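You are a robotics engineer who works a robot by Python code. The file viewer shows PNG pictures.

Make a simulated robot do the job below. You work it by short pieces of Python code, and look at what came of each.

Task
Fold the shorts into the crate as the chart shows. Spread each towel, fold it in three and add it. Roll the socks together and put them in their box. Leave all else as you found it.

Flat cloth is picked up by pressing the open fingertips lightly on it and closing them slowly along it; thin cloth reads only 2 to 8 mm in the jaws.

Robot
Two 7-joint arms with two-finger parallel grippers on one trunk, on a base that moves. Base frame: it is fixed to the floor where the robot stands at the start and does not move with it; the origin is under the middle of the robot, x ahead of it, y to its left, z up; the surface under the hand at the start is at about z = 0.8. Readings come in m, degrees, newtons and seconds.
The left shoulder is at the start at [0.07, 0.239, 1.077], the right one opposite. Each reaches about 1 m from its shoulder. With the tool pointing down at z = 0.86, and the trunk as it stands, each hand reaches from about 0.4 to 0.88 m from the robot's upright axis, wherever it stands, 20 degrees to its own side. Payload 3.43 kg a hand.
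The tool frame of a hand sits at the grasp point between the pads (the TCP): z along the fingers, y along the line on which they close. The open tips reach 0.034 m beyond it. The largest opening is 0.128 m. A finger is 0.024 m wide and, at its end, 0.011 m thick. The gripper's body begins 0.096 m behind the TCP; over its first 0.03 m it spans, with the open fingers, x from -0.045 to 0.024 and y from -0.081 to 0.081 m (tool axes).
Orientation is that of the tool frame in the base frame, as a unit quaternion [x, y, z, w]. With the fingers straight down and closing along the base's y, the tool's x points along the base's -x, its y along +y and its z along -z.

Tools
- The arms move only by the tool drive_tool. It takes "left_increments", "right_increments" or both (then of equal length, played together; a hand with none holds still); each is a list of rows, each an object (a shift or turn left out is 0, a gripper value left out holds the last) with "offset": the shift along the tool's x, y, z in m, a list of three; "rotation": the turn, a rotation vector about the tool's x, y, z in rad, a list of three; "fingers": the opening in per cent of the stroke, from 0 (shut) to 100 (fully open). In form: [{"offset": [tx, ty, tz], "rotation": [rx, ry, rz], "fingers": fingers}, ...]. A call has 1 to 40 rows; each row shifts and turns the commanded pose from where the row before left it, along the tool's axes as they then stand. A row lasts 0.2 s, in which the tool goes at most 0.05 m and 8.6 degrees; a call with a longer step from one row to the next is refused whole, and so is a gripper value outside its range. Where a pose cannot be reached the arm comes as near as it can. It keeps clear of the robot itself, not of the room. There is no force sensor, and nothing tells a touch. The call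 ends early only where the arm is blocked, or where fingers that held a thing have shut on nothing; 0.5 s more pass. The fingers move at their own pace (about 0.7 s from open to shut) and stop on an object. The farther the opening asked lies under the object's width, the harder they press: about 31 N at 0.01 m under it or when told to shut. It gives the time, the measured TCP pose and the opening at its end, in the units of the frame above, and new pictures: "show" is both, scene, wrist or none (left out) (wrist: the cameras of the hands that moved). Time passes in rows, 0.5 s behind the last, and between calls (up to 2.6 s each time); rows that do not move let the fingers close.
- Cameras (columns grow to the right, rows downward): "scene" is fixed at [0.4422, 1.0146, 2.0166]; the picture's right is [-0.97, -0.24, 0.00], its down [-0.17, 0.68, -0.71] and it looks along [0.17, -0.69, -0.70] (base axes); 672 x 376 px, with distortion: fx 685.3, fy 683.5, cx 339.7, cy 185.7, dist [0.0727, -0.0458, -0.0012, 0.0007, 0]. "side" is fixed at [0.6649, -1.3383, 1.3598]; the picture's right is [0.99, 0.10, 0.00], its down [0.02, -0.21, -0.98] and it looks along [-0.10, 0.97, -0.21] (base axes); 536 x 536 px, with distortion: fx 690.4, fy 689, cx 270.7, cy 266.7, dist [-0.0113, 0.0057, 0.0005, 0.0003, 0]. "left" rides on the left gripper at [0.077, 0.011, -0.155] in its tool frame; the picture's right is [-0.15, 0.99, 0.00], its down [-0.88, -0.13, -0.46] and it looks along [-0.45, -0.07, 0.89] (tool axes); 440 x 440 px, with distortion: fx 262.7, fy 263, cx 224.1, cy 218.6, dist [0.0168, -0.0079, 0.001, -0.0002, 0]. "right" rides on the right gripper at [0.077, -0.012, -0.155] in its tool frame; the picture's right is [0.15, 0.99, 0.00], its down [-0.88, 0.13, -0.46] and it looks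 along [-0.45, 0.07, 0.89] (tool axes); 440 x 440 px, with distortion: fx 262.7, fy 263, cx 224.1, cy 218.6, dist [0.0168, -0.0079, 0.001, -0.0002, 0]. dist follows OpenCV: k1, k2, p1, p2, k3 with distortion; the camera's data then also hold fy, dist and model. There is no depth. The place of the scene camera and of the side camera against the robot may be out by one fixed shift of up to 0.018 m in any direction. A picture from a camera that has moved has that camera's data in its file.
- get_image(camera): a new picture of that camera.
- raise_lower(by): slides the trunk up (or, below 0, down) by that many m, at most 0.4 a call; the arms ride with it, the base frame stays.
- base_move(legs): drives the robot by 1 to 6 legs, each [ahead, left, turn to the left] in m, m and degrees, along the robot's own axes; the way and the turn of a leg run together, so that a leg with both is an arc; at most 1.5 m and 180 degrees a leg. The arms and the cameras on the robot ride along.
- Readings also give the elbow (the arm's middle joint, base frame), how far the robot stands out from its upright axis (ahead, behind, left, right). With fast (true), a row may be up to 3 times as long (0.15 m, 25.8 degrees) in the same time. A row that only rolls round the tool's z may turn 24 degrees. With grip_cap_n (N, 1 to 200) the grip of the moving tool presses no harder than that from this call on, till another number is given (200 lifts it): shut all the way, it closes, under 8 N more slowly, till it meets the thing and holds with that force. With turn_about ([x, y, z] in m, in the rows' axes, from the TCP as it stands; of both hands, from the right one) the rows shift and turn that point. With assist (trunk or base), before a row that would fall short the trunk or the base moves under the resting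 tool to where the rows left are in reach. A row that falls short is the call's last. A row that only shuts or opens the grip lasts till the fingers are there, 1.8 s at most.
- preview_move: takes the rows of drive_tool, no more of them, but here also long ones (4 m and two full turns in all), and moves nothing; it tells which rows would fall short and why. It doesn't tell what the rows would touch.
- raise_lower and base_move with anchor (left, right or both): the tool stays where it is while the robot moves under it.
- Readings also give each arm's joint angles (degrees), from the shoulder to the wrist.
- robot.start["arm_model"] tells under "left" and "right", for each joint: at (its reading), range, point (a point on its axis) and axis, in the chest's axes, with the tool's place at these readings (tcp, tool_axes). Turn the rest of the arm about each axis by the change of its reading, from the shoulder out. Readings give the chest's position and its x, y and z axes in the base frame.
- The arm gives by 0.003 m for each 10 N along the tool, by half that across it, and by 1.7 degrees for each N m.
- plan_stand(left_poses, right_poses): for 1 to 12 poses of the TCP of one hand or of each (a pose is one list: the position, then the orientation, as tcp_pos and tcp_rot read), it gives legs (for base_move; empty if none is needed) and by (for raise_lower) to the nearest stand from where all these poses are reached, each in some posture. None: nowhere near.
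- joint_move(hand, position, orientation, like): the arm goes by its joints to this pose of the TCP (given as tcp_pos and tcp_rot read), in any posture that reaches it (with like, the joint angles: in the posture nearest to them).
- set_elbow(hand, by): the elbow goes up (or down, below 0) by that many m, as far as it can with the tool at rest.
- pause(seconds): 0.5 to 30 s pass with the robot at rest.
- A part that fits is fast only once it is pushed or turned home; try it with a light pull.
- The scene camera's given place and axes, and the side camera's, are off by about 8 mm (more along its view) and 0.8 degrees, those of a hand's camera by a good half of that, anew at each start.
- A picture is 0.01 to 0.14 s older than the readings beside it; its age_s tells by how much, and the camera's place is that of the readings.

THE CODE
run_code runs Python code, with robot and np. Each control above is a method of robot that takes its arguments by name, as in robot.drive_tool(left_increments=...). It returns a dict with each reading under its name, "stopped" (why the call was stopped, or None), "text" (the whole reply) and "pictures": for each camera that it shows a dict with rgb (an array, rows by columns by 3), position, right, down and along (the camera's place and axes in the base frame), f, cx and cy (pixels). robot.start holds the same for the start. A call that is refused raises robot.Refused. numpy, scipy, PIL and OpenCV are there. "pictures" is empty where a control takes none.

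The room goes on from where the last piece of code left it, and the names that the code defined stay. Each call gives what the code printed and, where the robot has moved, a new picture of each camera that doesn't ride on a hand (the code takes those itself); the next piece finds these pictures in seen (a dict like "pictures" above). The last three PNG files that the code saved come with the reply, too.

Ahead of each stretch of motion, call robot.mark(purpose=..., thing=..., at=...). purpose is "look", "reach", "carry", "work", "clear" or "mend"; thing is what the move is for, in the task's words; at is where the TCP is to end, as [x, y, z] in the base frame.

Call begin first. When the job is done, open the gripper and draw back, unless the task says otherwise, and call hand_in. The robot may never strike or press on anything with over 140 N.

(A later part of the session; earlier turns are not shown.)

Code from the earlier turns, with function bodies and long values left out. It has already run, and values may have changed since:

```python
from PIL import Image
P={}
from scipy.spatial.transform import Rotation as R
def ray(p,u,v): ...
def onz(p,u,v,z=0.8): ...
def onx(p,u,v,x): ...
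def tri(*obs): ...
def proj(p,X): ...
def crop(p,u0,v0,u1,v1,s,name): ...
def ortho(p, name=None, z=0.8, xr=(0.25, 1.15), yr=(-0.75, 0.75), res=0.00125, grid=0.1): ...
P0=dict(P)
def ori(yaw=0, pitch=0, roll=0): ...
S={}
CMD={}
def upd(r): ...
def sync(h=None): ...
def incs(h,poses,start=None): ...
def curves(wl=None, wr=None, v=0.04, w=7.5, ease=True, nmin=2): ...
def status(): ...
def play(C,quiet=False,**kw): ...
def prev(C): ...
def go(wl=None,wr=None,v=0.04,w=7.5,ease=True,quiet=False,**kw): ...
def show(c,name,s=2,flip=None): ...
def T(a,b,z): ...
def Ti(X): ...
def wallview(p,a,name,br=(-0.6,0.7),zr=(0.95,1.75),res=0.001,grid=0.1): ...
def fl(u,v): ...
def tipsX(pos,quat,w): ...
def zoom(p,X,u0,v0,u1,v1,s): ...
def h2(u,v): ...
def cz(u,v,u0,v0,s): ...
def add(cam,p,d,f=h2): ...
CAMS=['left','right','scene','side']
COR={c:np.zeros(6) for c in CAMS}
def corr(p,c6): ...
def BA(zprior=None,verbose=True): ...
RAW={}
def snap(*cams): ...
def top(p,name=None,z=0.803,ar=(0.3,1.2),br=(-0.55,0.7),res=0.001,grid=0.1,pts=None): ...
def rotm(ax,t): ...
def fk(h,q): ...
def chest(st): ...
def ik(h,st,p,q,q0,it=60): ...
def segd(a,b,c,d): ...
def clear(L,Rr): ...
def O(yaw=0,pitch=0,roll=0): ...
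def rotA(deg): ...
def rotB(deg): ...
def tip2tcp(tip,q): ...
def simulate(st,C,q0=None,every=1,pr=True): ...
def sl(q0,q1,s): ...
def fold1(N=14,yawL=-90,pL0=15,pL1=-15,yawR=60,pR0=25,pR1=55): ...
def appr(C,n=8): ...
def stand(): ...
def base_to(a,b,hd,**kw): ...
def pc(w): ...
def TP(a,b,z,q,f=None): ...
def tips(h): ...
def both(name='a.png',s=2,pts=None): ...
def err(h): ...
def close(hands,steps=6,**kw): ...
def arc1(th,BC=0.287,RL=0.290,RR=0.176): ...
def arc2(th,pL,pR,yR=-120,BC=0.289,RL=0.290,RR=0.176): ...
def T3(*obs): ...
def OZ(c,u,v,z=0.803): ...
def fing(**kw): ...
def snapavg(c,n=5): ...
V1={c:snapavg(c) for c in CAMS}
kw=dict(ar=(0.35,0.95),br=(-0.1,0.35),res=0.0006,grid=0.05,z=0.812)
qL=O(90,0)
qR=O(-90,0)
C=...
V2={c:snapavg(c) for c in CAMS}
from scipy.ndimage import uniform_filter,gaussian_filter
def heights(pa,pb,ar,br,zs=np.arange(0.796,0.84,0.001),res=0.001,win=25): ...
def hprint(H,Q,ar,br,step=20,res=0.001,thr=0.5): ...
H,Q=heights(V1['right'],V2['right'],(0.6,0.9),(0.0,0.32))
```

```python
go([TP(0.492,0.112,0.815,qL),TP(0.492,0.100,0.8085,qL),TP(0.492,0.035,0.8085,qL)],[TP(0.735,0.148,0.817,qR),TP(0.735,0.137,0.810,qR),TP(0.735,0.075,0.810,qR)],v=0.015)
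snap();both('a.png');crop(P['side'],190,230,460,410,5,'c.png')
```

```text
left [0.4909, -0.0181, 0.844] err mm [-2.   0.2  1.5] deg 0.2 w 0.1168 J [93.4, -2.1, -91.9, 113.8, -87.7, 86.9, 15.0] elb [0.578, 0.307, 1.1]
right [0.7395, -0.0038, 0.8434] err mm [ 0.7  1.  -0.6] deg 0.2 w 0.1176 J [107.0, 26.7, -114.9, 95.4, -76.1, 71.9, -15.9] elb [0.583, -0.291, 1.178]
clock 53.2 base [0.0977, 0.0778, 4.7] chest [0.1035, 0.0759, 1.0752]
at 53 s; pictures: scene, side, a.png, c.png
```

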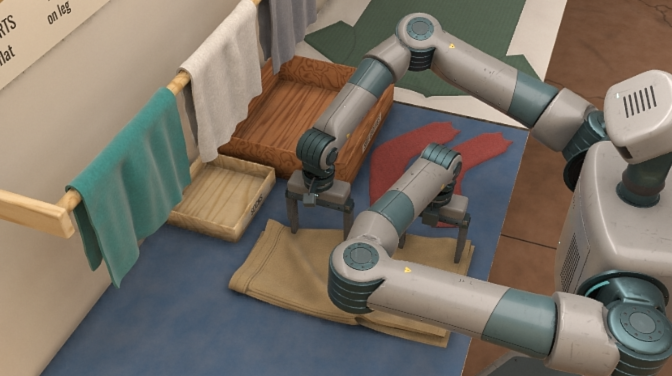

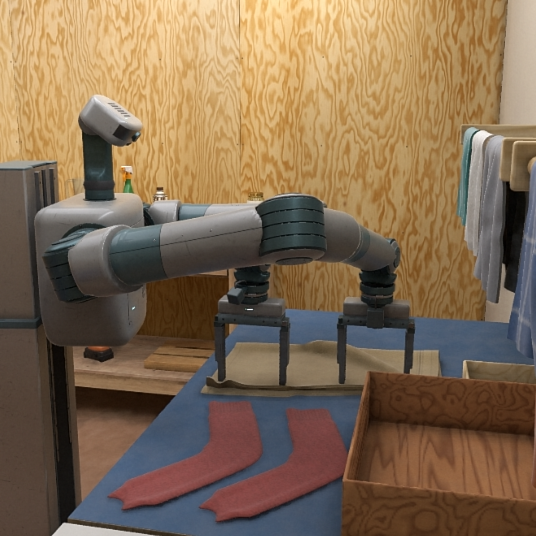

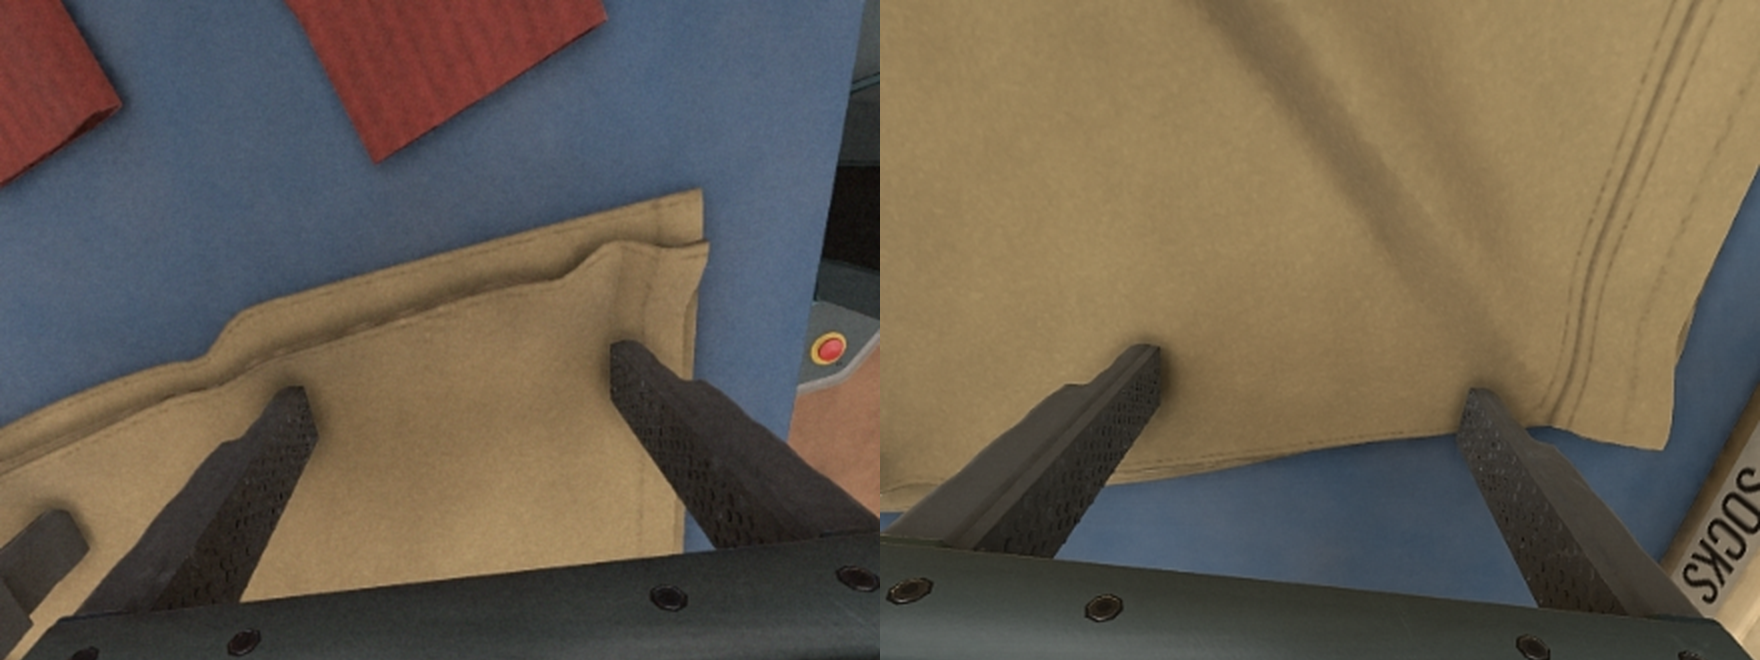

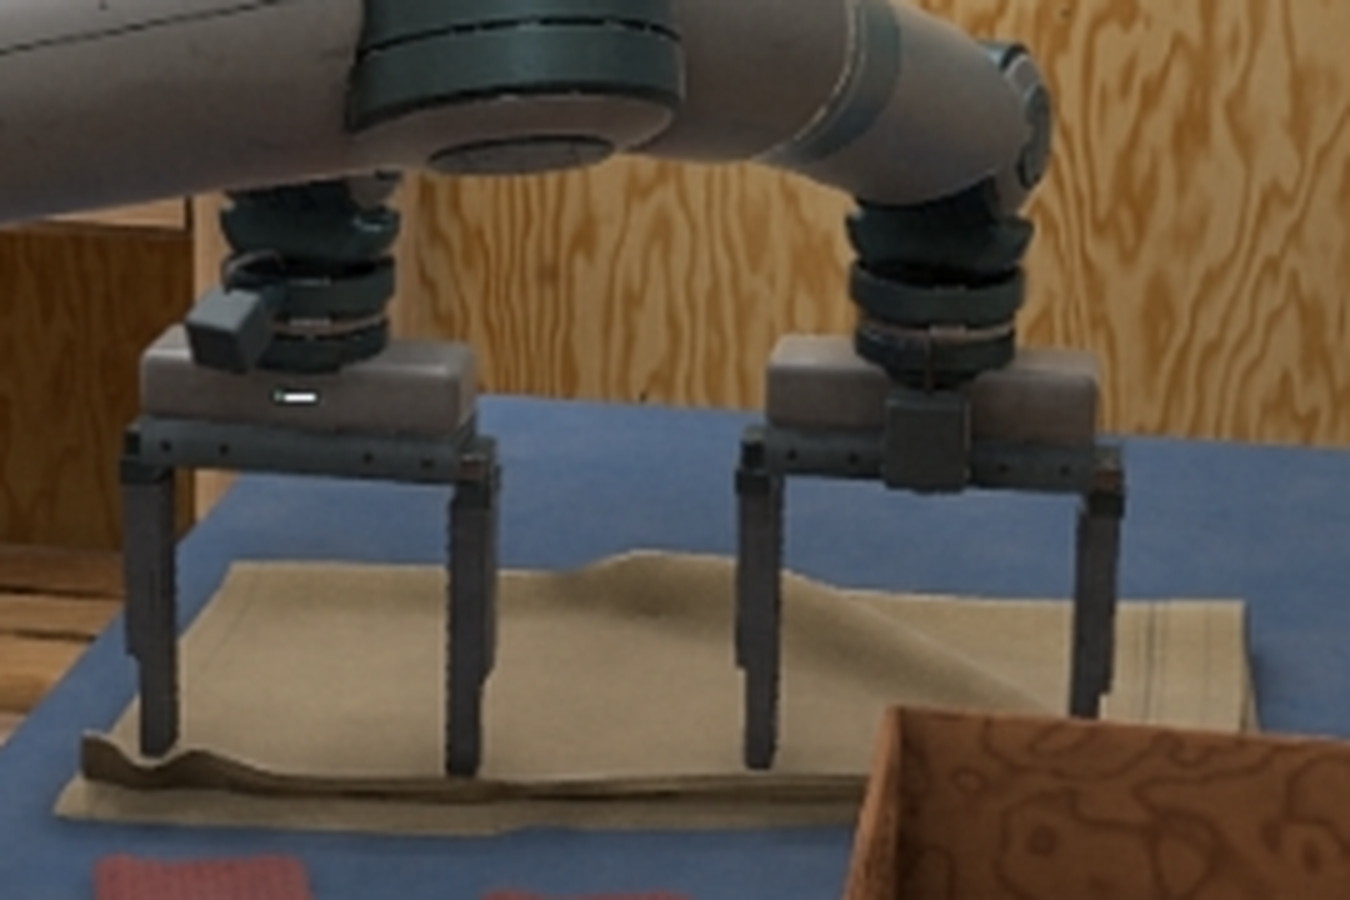

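```python
robot.mark(purpose='reach',thing='the shorts, middle line',at=list(T(0.63,0.27,0.845)))
qL=O(90,-12);qR=O(-90,-12)
C=curves([TP(0.495,0.04,0.85,O(90,0),92),TP(0.55,0.19,0.93,O(90,-7),80),TP(0.625,0.275,0.93,qL,60)],[TP(0.733,0.073,0.85,O(-90,0),92),TP(0.71,0.05,0.91,O(-90,-5),80),TP(0.635,0.03,0.93,qR,60)],v=0.04);r=prev(C)
q,w,c=simulate(stand(),C,pr=False);print(w,c)
play(C)
V3={c:snapavg(c) for c in CAMS};both('a.png')
kw=dict(ar=(0.35,0.95),br=(-0.1,0.35),res=0.0006,grid=0.05,z=0.808)
Image.fromarray(np.hstack([top(P['left'],**kw),top(P['right'],**kw)])).save('b.png');top(P['scene'],'c.png',**kw)
```

```text
10 rows: every row is in reach
0.00029280128276804995 0.07677854829777914
left [0.6501, 0.2137, 0.9644] err mm [-1.7  0.8  1.1] deg 0.2 w 0.0767 J [95.2, 32.8, -77.6, 105.6, -76.5, 92.7, -25.8] elb [0.506, 0.556, 1.116]
right [0.6343, -0.0445, 0.9624] err mm [ 0.5  1.3 -0.9] deg 0.2 w 0.0764 J [119.4, 44.1, -108.6, 118.0, -68.5, 70.8, -10.3] elb [0.501, -0.407, 1.227]
clock 56.2 base [0.0977, 0.0778, 4.7] chest [0.1032, 0.0767, 1.0741]
at 56 s; pictures: scene, side, a.png, b.png, c.png
```

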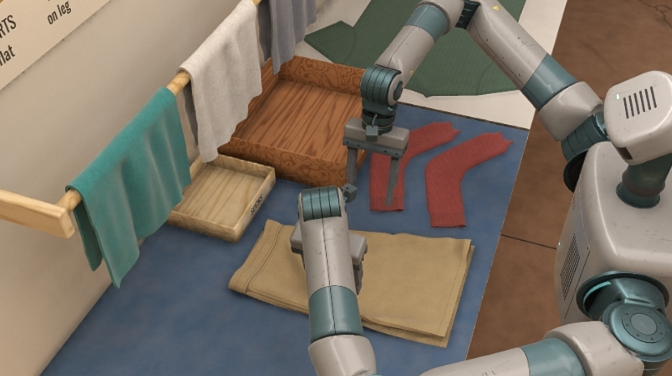

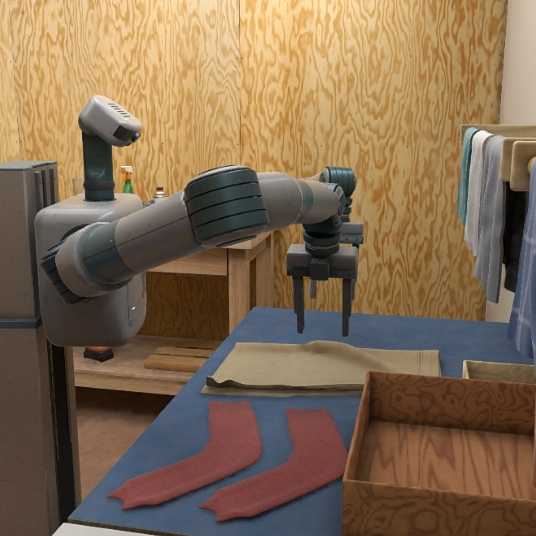

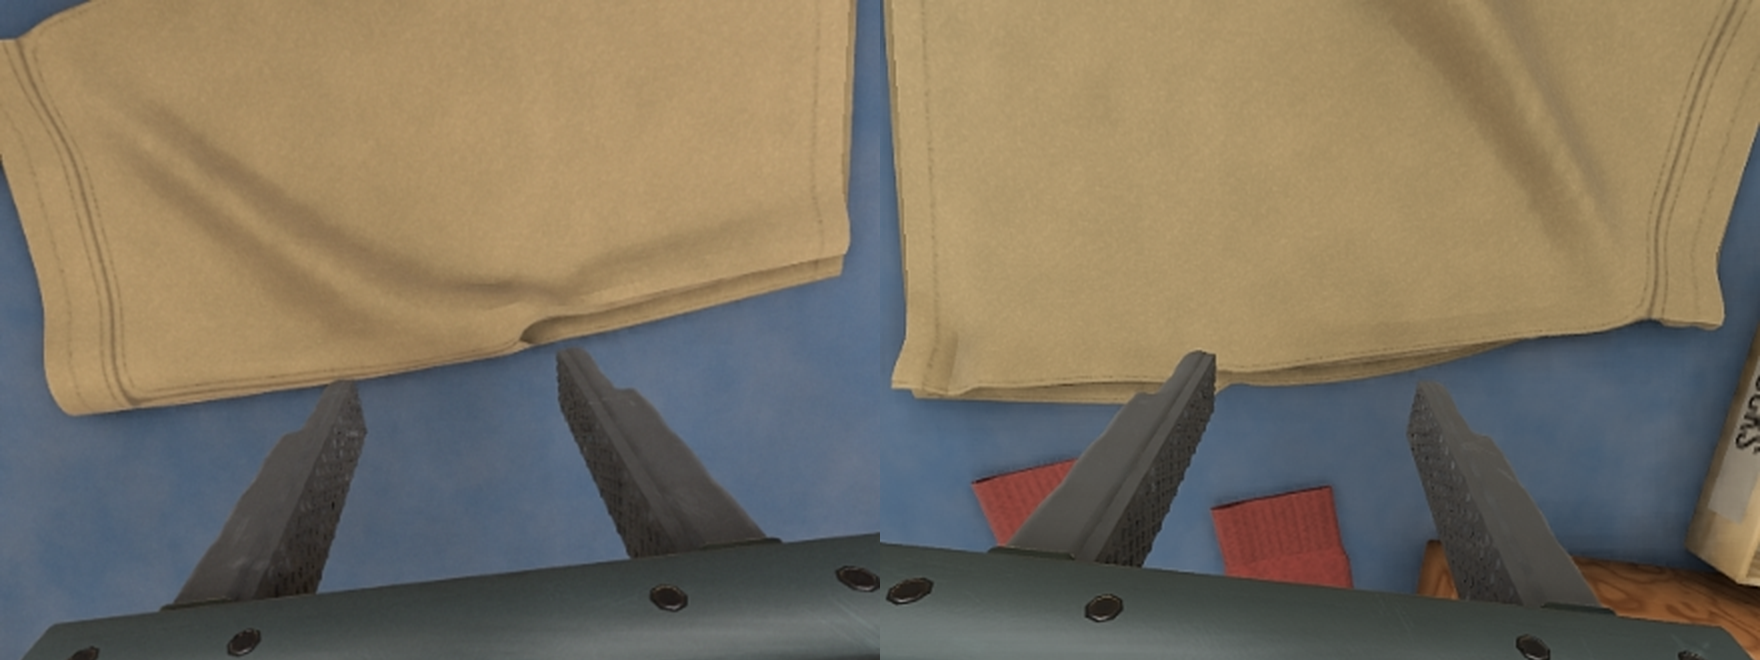

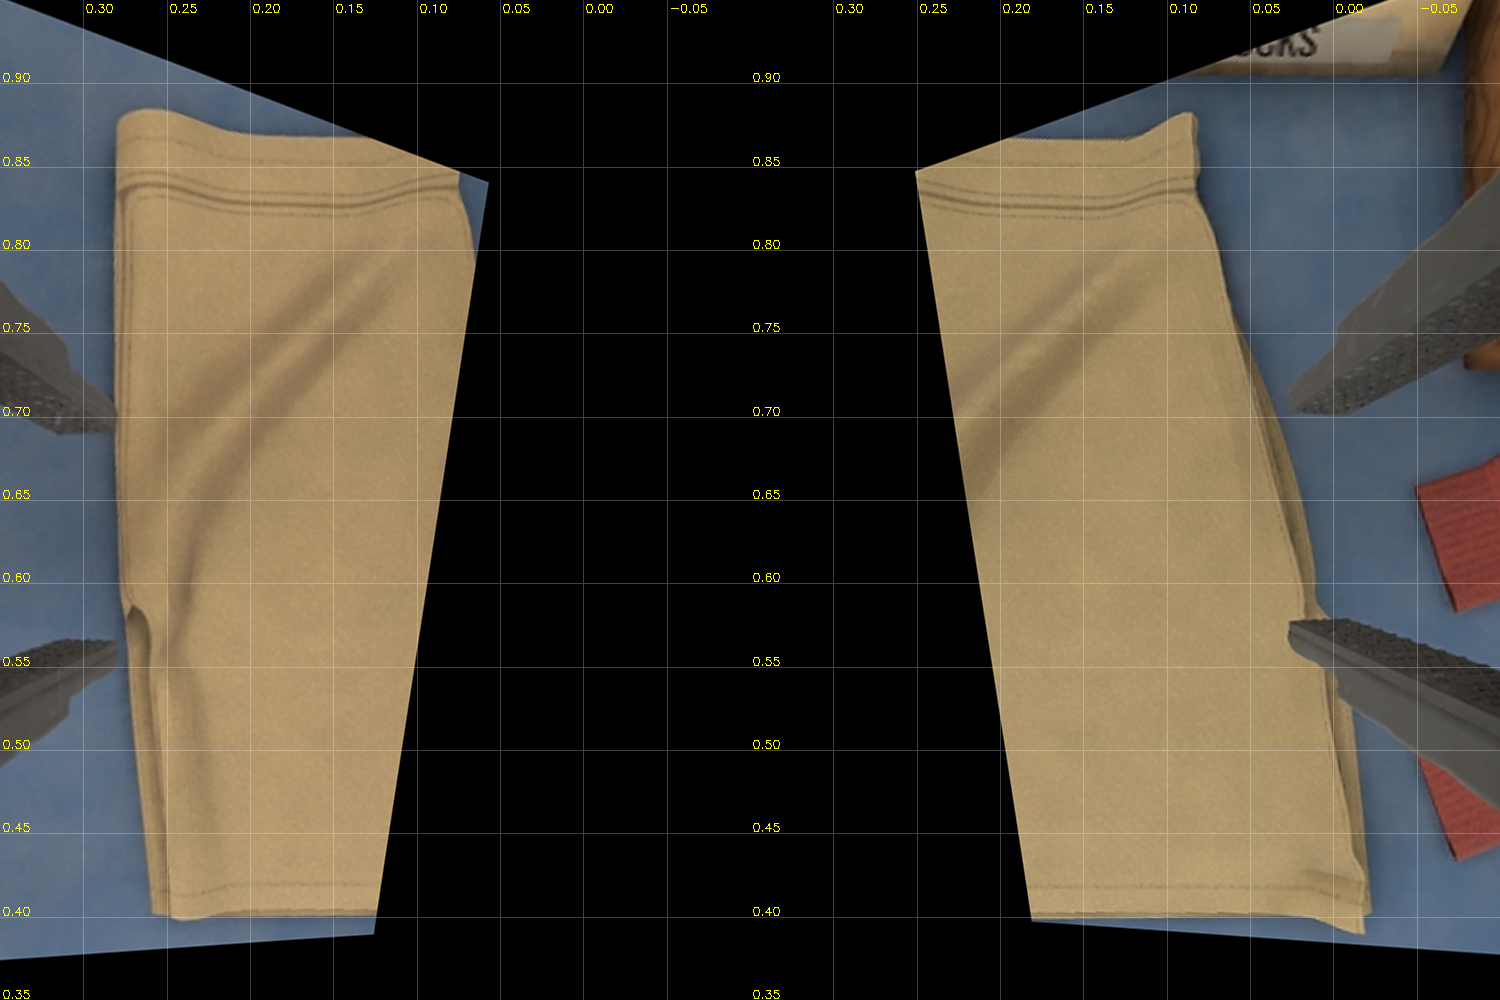

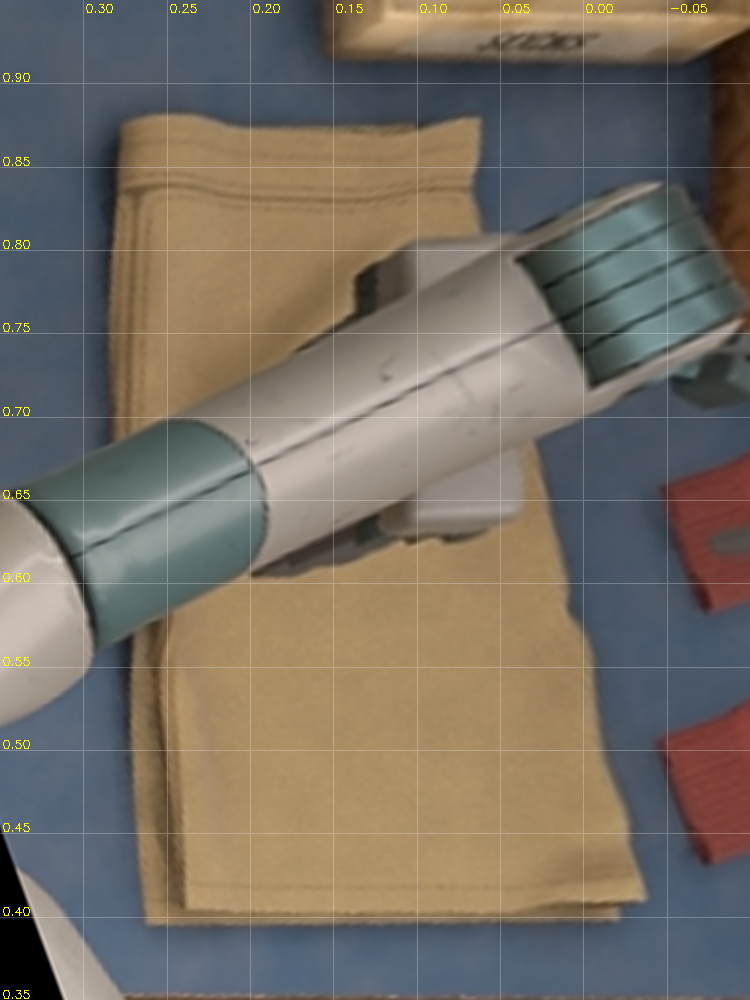

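```python
qL=O(90,-10);qR=O(-90,-10)
gL=(0.633,0.260);gR=(0.632,0.045)
C=curves([TP(*gL,0.85,qL,pc(0.068)),TP(*gL,0.815,qL)],[TP(*gR,0.85,qR,pc(0.068)),TP(*gR,0.815,qR)],v=0.035)
for z in (0.808,0.804,0.802): C['left'].append(TP(*gL,z,qL,pc(0.068)));C['right'].append(TP(*gR,z,qR,pc(0.068)))
r=prev(C);play(C);print(tips('left'),tips('right'))
snap();both('a.png')
```

```text
8 rows: every row is in reach
left [0.6559, 0.1946, 0.8423] err mm [-2.1 -1.4  6.8] deg 0.3 w 0.0675 J [85.5, 30.7, -83.6, 106.4, -88.2, 85.7, -25.3] elb [0.516, 0.542, 1.048]
right [0.6327, -0.0285, 0.839] err mm [0.2 0.9 3.5] deg 0.3 w 0.0664 J [108.8, 40.0, -115.2, 119.8, -82.6, 61.9, -3.8] elb [0.541, -0.381, 1.174]
clock 58.3 base [0.0976, 0.0777, 4.7] chest [0.1014, 0.0763, 1.0743]
[0.631  0.2582 0.8088] [0.6319 0.046  0.8055]
at 58 s; pictures: scene, side, a.png
```

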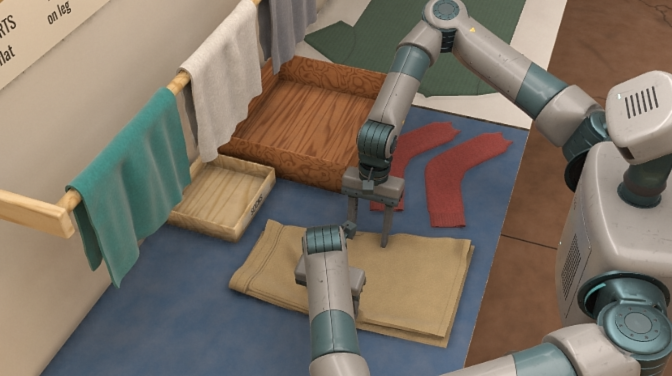

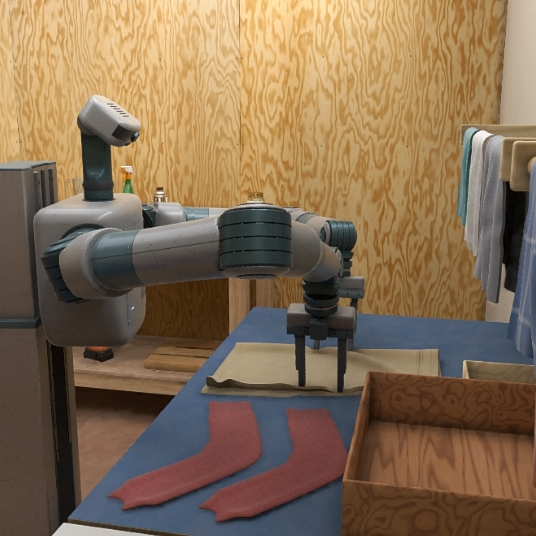

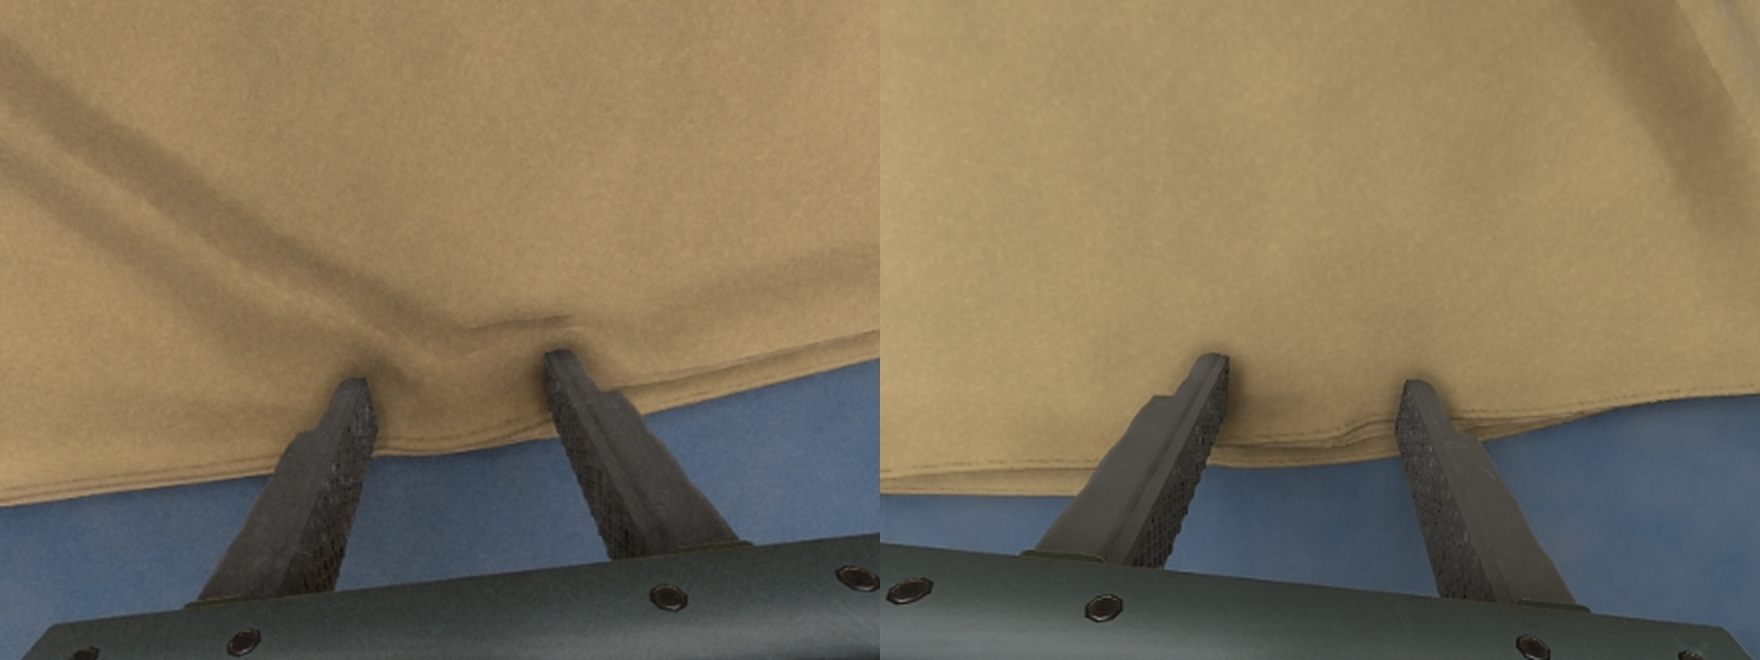

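```python
CMD['left']=CMD['left']
C={'left':[TP(*gL,0.804,qL,f) for f in (45,36,27,18,10,0,0)],'right':[TP(*gR,0.8015,qR,f) for f in (45,36,27,18,10,0,0)]}
play(C);snap();both('a.png');crop(P['side'],190,290,460,420,5,'c.png')
```

```text
left [0.6558, 0.1955, 0.8415] err mm [-2.2 -0.5  4. ] deg 0.2 w 0.0109 J [85.5, 30.8, -83.7, 106.7, -88.6, 85.7, -25.1] elb [0.516, 0.543, 1.048]
right [0.6337, -0.0278, 0.8401] err mm [1.2 1.6 5.1] deg 0.6 w 0.0115 J [109.0, 40.1, -115.0, 120.3, -83.5, 61.7, -3.1] elb [0.54, -0.382, 1.174]
clock 60.8 base [0.0977, 0.0777, 4.7] chest [0.1019, 0.0767, 1.0741]
at 61 s; pictures: scene, side, a.png, c.png
```

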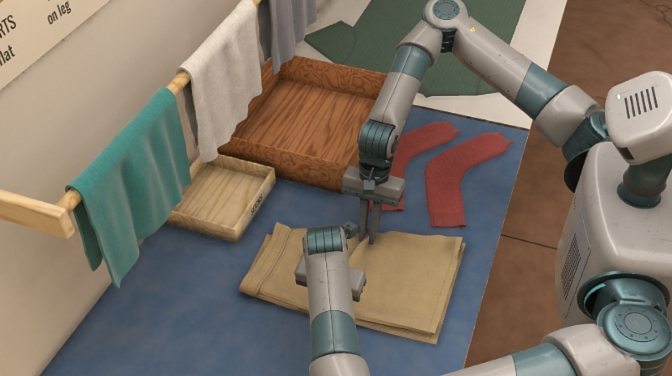

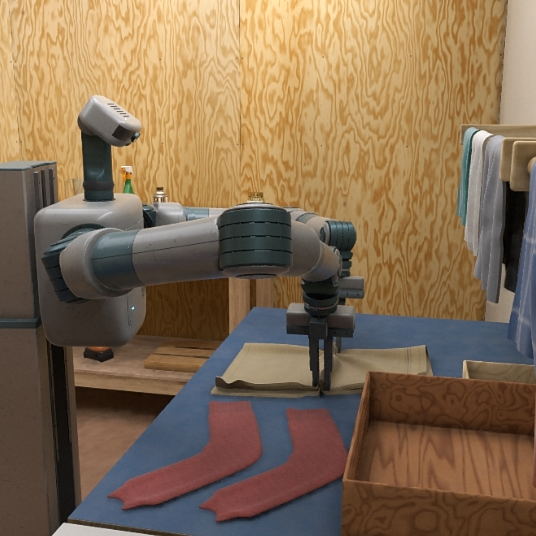

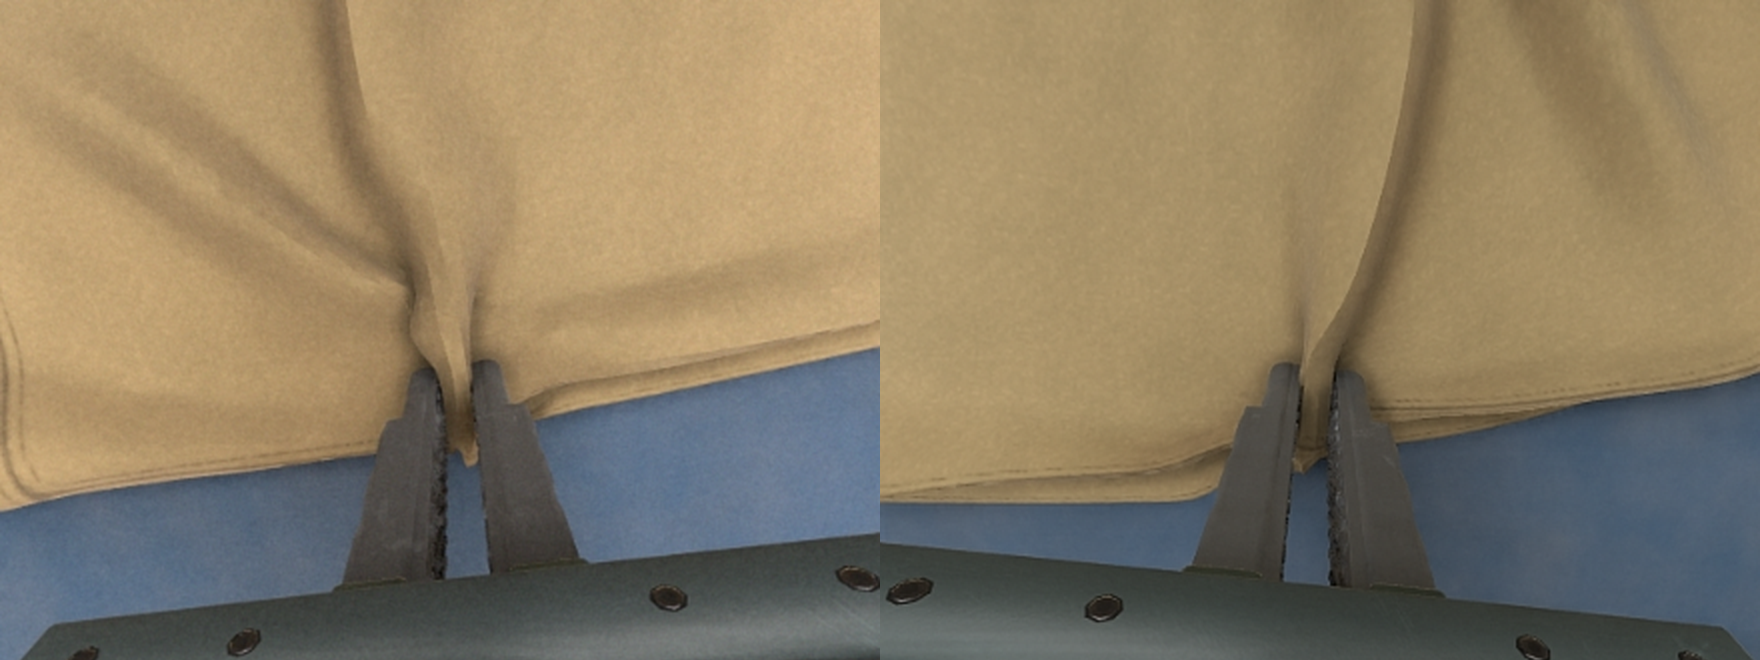

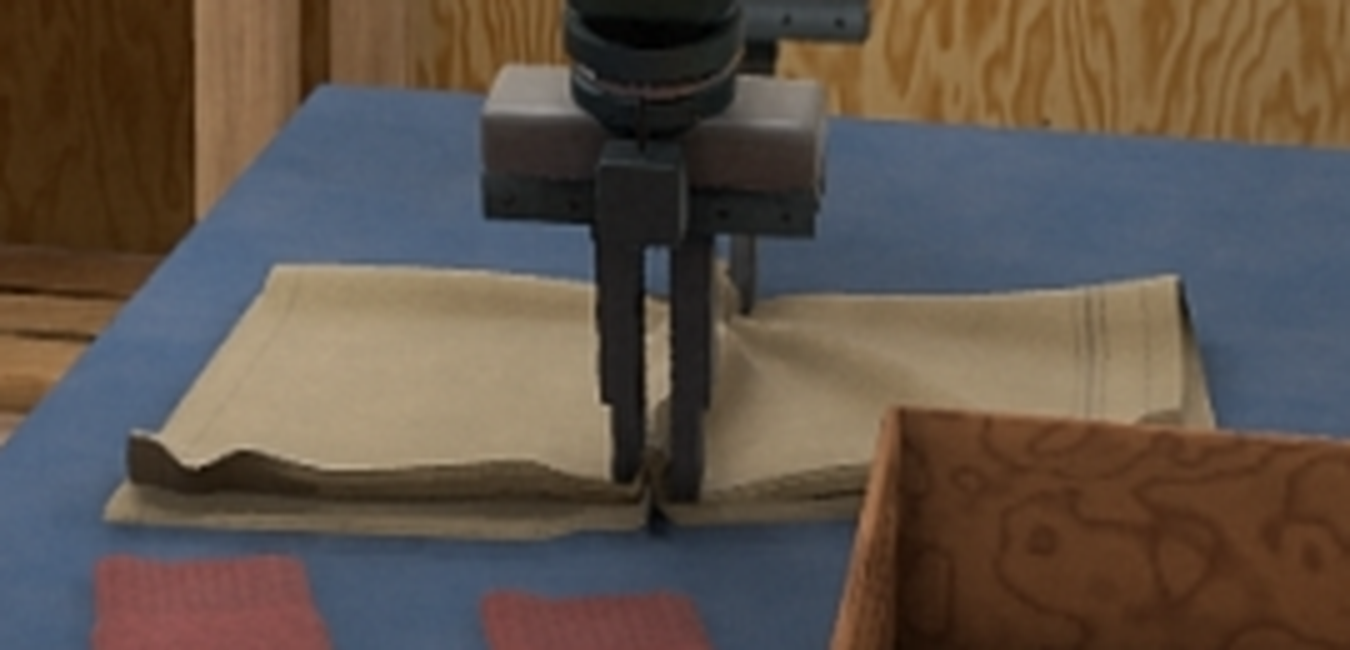

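```python
robot.mark(purpose='work',thing='the shorts, in half',at=list(T(0.63,0.26,1.19)))
go([TP(0.633,0.263,0.91,qL,0)],[TP(0.632,0.042,0.91,qR,0)],v=0.025)
snap();both('a.png');crop(P['side'],190,240,460,420,5,'c.png')
```

```text
left [0.6565, 0.1988, 0.945] err mm [-1.8 -0.2  1.5] deg 0.2 w 0.0101 J [93.7, 30.2, -78.4, 104.7, -79.3, 92.9, -24.7] elb [0.517, 0.539, 1.105]
right [0.632, -0.0314, 0.9431] err mm [-0.2  1.  -0.4] deg 0.3 w 0.0076 J [117.8, 41.5, -109.1, 118.5, -70.9, 70.3, -7.3] elb [0.515, -0.391, 1.223]
clock 62.4 base [0.0977, 0.0778, 4.7] chest [0.1033, 0.0767, 1.0733]
at 62 s; pictures: scene, side, a.png, c.png
```

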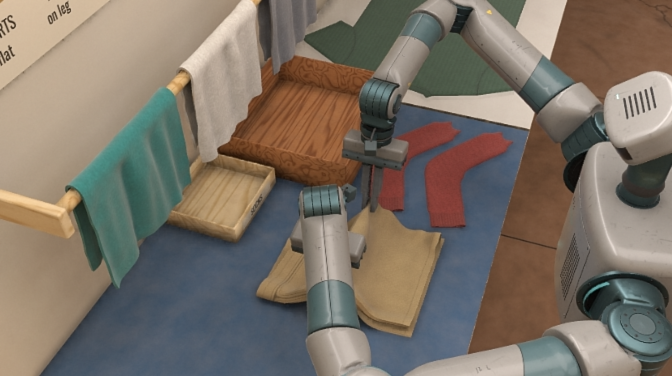

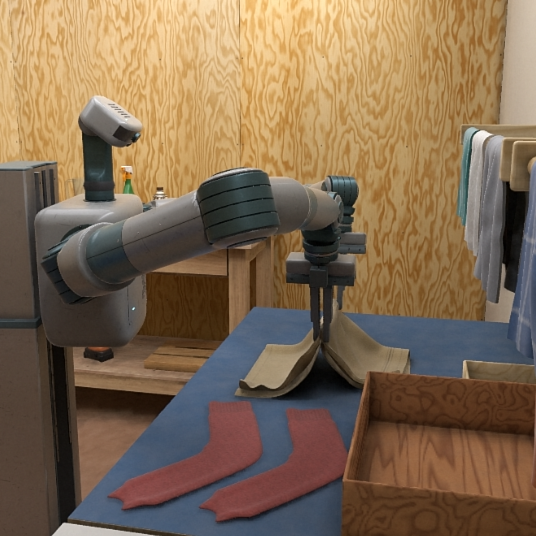

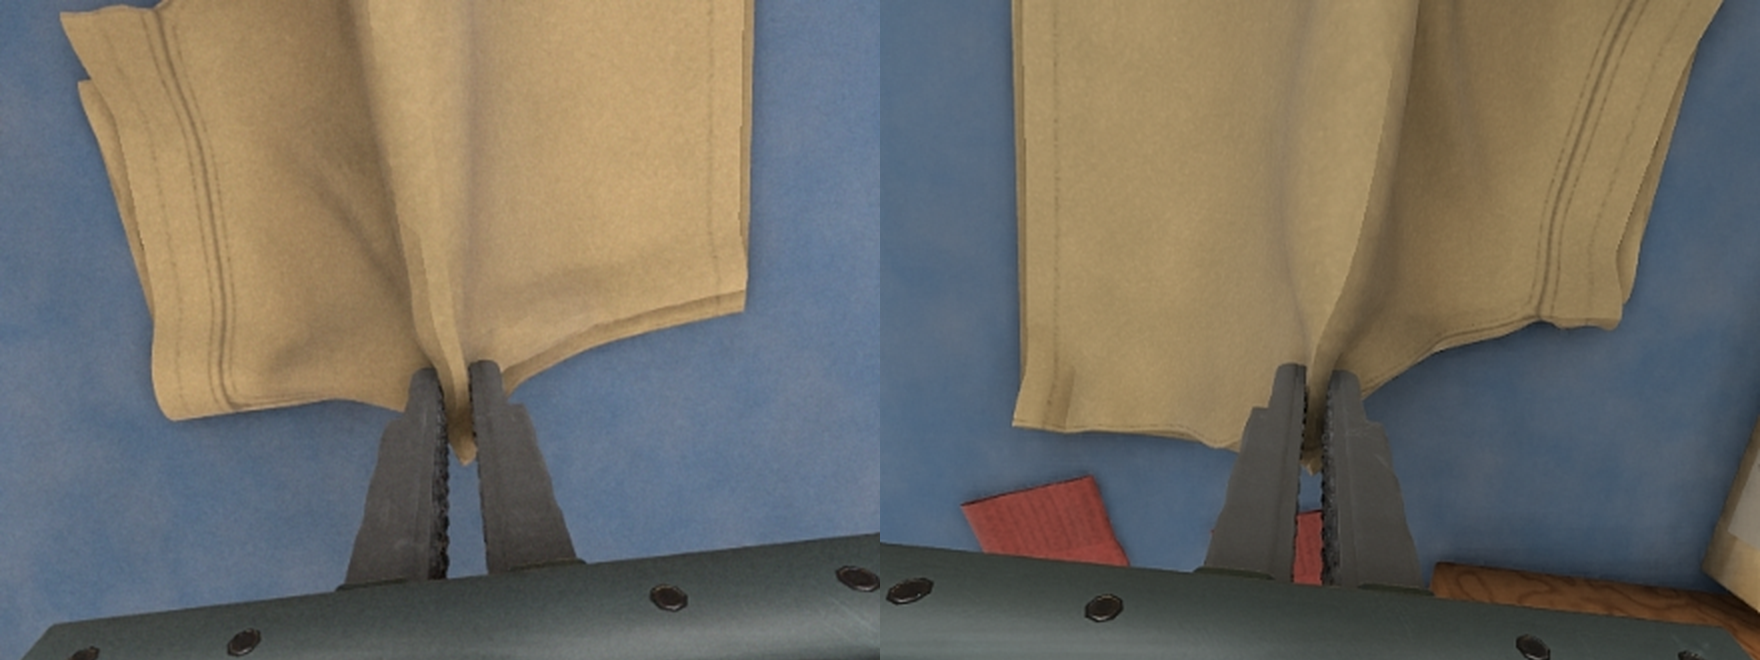

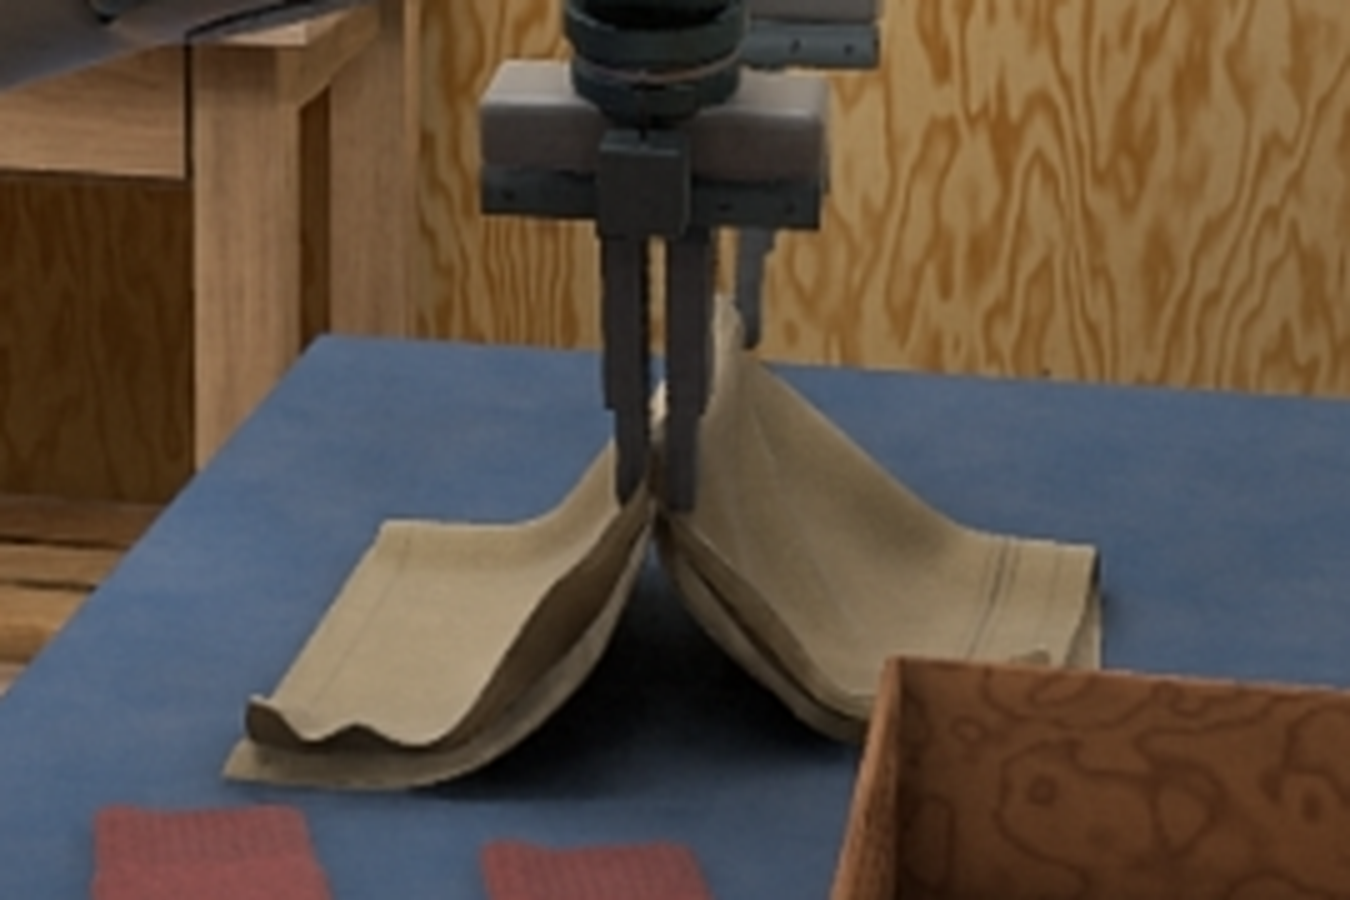

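```python
snapavg('side',8);crop(P['side'],290,310,360,400,12,'a.png')
print('crate back corners',Ti(onz(corr(P0['scene'],COR['scene']),*h2(592,111),0.899)),Ti(onz(corr(P0['scene'],COR['scene']),*h2(436,295),0.899)))
def OF(h,tilt,splay=10):
    # closing along a when upright; tilt swings the fingers forward
    return rotB(-tilt)*(O(90,-splay) if h=='left' else O(-90,-splay))
BL,BR=-0.160,-0.380
path=[(0.70,1.16,20),(0.83,1.14,45),(0.90,1.06,65),(0.99,1.03,72),(0.93,0.955,55),(0.85,0.885,30),(0.79,0.835,10)]
for st in [(0.07,-0.2,0,1.075),(0.03,-0.25,0,1.075),(0.03,-0.25,0,1.2),(0.06,-0.12,0,1.15)]:
    C={'left':[TP(a,BL,z,OF('left',t),0) for a,z,t in path],'right':[TP(a,BR,z,OF('right',t),0) for a,z,t in path]}
    print(st);q,w,c=simulate(st,C,every=3)
```

```text
crate back corners [ 1.024  -0.4708  0.899 ] [ 1.0509 -0.0401  0.899 ]
(0.07, -0.2, 0, 1.075)
0  l e0.000 [114  22 -73  88 -82 100 -21] el[0.51 0.17 1.25] r e0.000 [ 131   38 -100   93  -67   85  -36] el[ 0.41 -0.68  1.31] clr 0.129
3  l e0.000 [  92   22  -88   83 -154   54  -15] el[0.55 0.17 1.09] r e0.000 [ 103   35 -107   88 -150   39   -6] el[ 0.5  -0.66  1.15] clr 0.129
6  l e0.000 [ 90  21 -87  81 -94  79 -30] el[0.55 0.16 1.08] r e0.000 [ 108   33 -118   86  -73   60  -43] el[ 0.5  -0.65  1.18] clr 0.129
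(0.03, -0.25, 0, 1.075)
0  l e0.000 [113  25 -73  83 -84 100 -30] el[0.46 0.14 1.24] r e0.000 [ 129   30 -100   84  -68   84  -37] el[ 0.4  -0.68  1.31] clr 0.129
3  l e0.000 [  90   23  -84   75 -151   47  -23] el[0.5  0.13 1.08] r e0.000 [ 103   26 -109   76 -148   37   -5] el[ 0.49 -0.65  1.16] clr 0.129
6  l e0.000 [ 90  23 -86  73 -92  79 -40] el[0.5  0.13 1.08] r e0.000 [ 105   24 -116   75  -70   62  -46] el[ 0.49 -0.64  1.17] clr 0.129
(0.03, -0.25, 0, 1.2)
0  l e0.000 [103  30 -76  96 -91  92 -24] el[0.47 0.17 1.3 ] r e0.000 [ 121   34 -104   98  -77   73  -29] el[ 0.42 -0.71  1.39] clr 0.129
3  l e0.002 [  85   23  -96   73 -164   40   -5] el[0.5  0.12 1.16] r e0.000 [  83   27  -92   75 -164   39   -9] el[ 0.49 -0.66  1.15] clr 0.129
6  l e0.000 [  88   21 -105   71  -88   61  -41] el[0.51 0.11 1.18] r e0.000 [  88   25 -103   72  -88   62  -44] el[ 0.5  -0.64  1.18] clr 0.129
(0.06, -0.12, 0, 1.15)
0  l e0.000 [109  14 -76  89 -88  94 -15] el[0.52 0.19 1.3 ] r e0.000 [ 127   48 -103   99  -72   81  -42] el[ 0.38 -0.66  1.33] clr 0.129
3  l e0.000 [  89   11  -95   74 -161   52   -4] el[0.55 0.17 1.14] r e0.000 [  94   42 -102   84 -158   31   -8] el[ 0.47 -0.62  1.17] clr 0.129
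6  l e0.000 [ 86  11 -92  71 -97  73 -29] el[0.55 0.17 1.12] r e0.000 [ 103   37 -123   82  -73   54  -53] el[ 0.48 -0.6   1.22] clr 0.129
at 62 s; pictures: a.png
```

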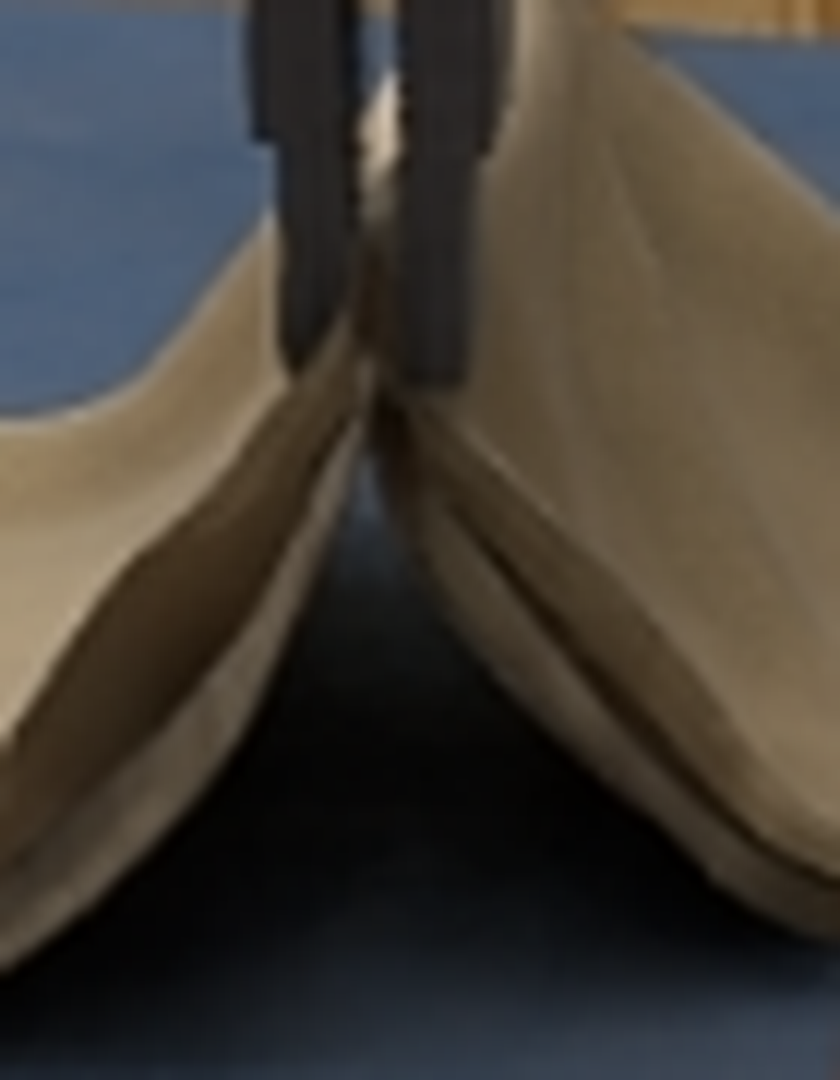

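```python
def back(wp,st_to):
    # a waypoint meant for the stand st_to, as it lies for the present stand
    s0=stand();Rz=R.from_euler('z',s0[2]-st_to[2],degrees=True)
    return (Rz.apply(wp[0]-T(st_to[0],st_to[1],0))+T(s0[0],s0[1],0),Rz*wp[1],wp[2])
BL,BR=-0.148,-0.369
stC=(0.05,-0.22,0)
wl=[TP(0.633,0.263,1.03,qL,0),back(TP(0.62,BL,1.14,OF('left',12),0),stC)]
wr=[TP(0.632,0.042,1.03,qR,0),back(TP(0.62,BR,1.14,OF('right',12),0),stC)]
C=curves(wl,wr,v=0.025);r=prev(C)
play(C)
if S['right_gripper_width']>0.006:
    robot.mark(purpose='carry',thing='the folded shorts to the crate',at=list(T(0.795,BL,0.865)))
    base_to(*stC);status();print(tips('left'),tips('right'))
snap();both('a.png');crop(P['side'],190,140,536,480,3,'c.png')
```

```text
11 rows: every row is in reach
left [0.6515, 0.2009, 1.1732] err mm [-0.9 -0.7  0.4] deg 0.4 w 0.0101 J [117.6, 28.0, -76.0, 96.8, -70.0, 99.4, -16.2] elb [0.478, 0.522, 1.263]
right [0.672, -0.0295, 1.1723] err mm [ 0.5  0.9 -0.5] deg 0.2 w 0.0076 J [132.5, 37.1, -98.3, 99.2, -60.0, 87.6, -27.9] elb [0.476, -0.366, 1.314]
clock 65.2 base [0.0977, 0.0777, 4.7] chest [0.1035, 0.0767, 1.0732]
stopped None stand [ 0.051 -0.224  0.4    1.073]
left [0.5937, -0.2093, 1.174] err mm [0. 0. 0.] deg 0.0 w 0.0101 J [117.7, 28.1, -76.0, 97.1, -70.3, 99.3, -15.5] elb [0.483, 0.139, 1.263]
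right [0.5719, -0.4397, 1.1723] err mm [0. 0. 0.] deg 0.0 w 0.0076 J [132.5, 37.2, -98.3, 99.3, -60.1, 87.5, -28.0] elb [0.318, -0.734, 1.314]
clock 67.9 base [0.0268, -0.2286, -5.8] chest [0.0327, -0.2307, 1.0732]
[ 0.6199 -0.1497  1.1412] [ 0.623  -0.3694  1.1395]
at 69 s; pictures: scene, side, a.png, c.png
```

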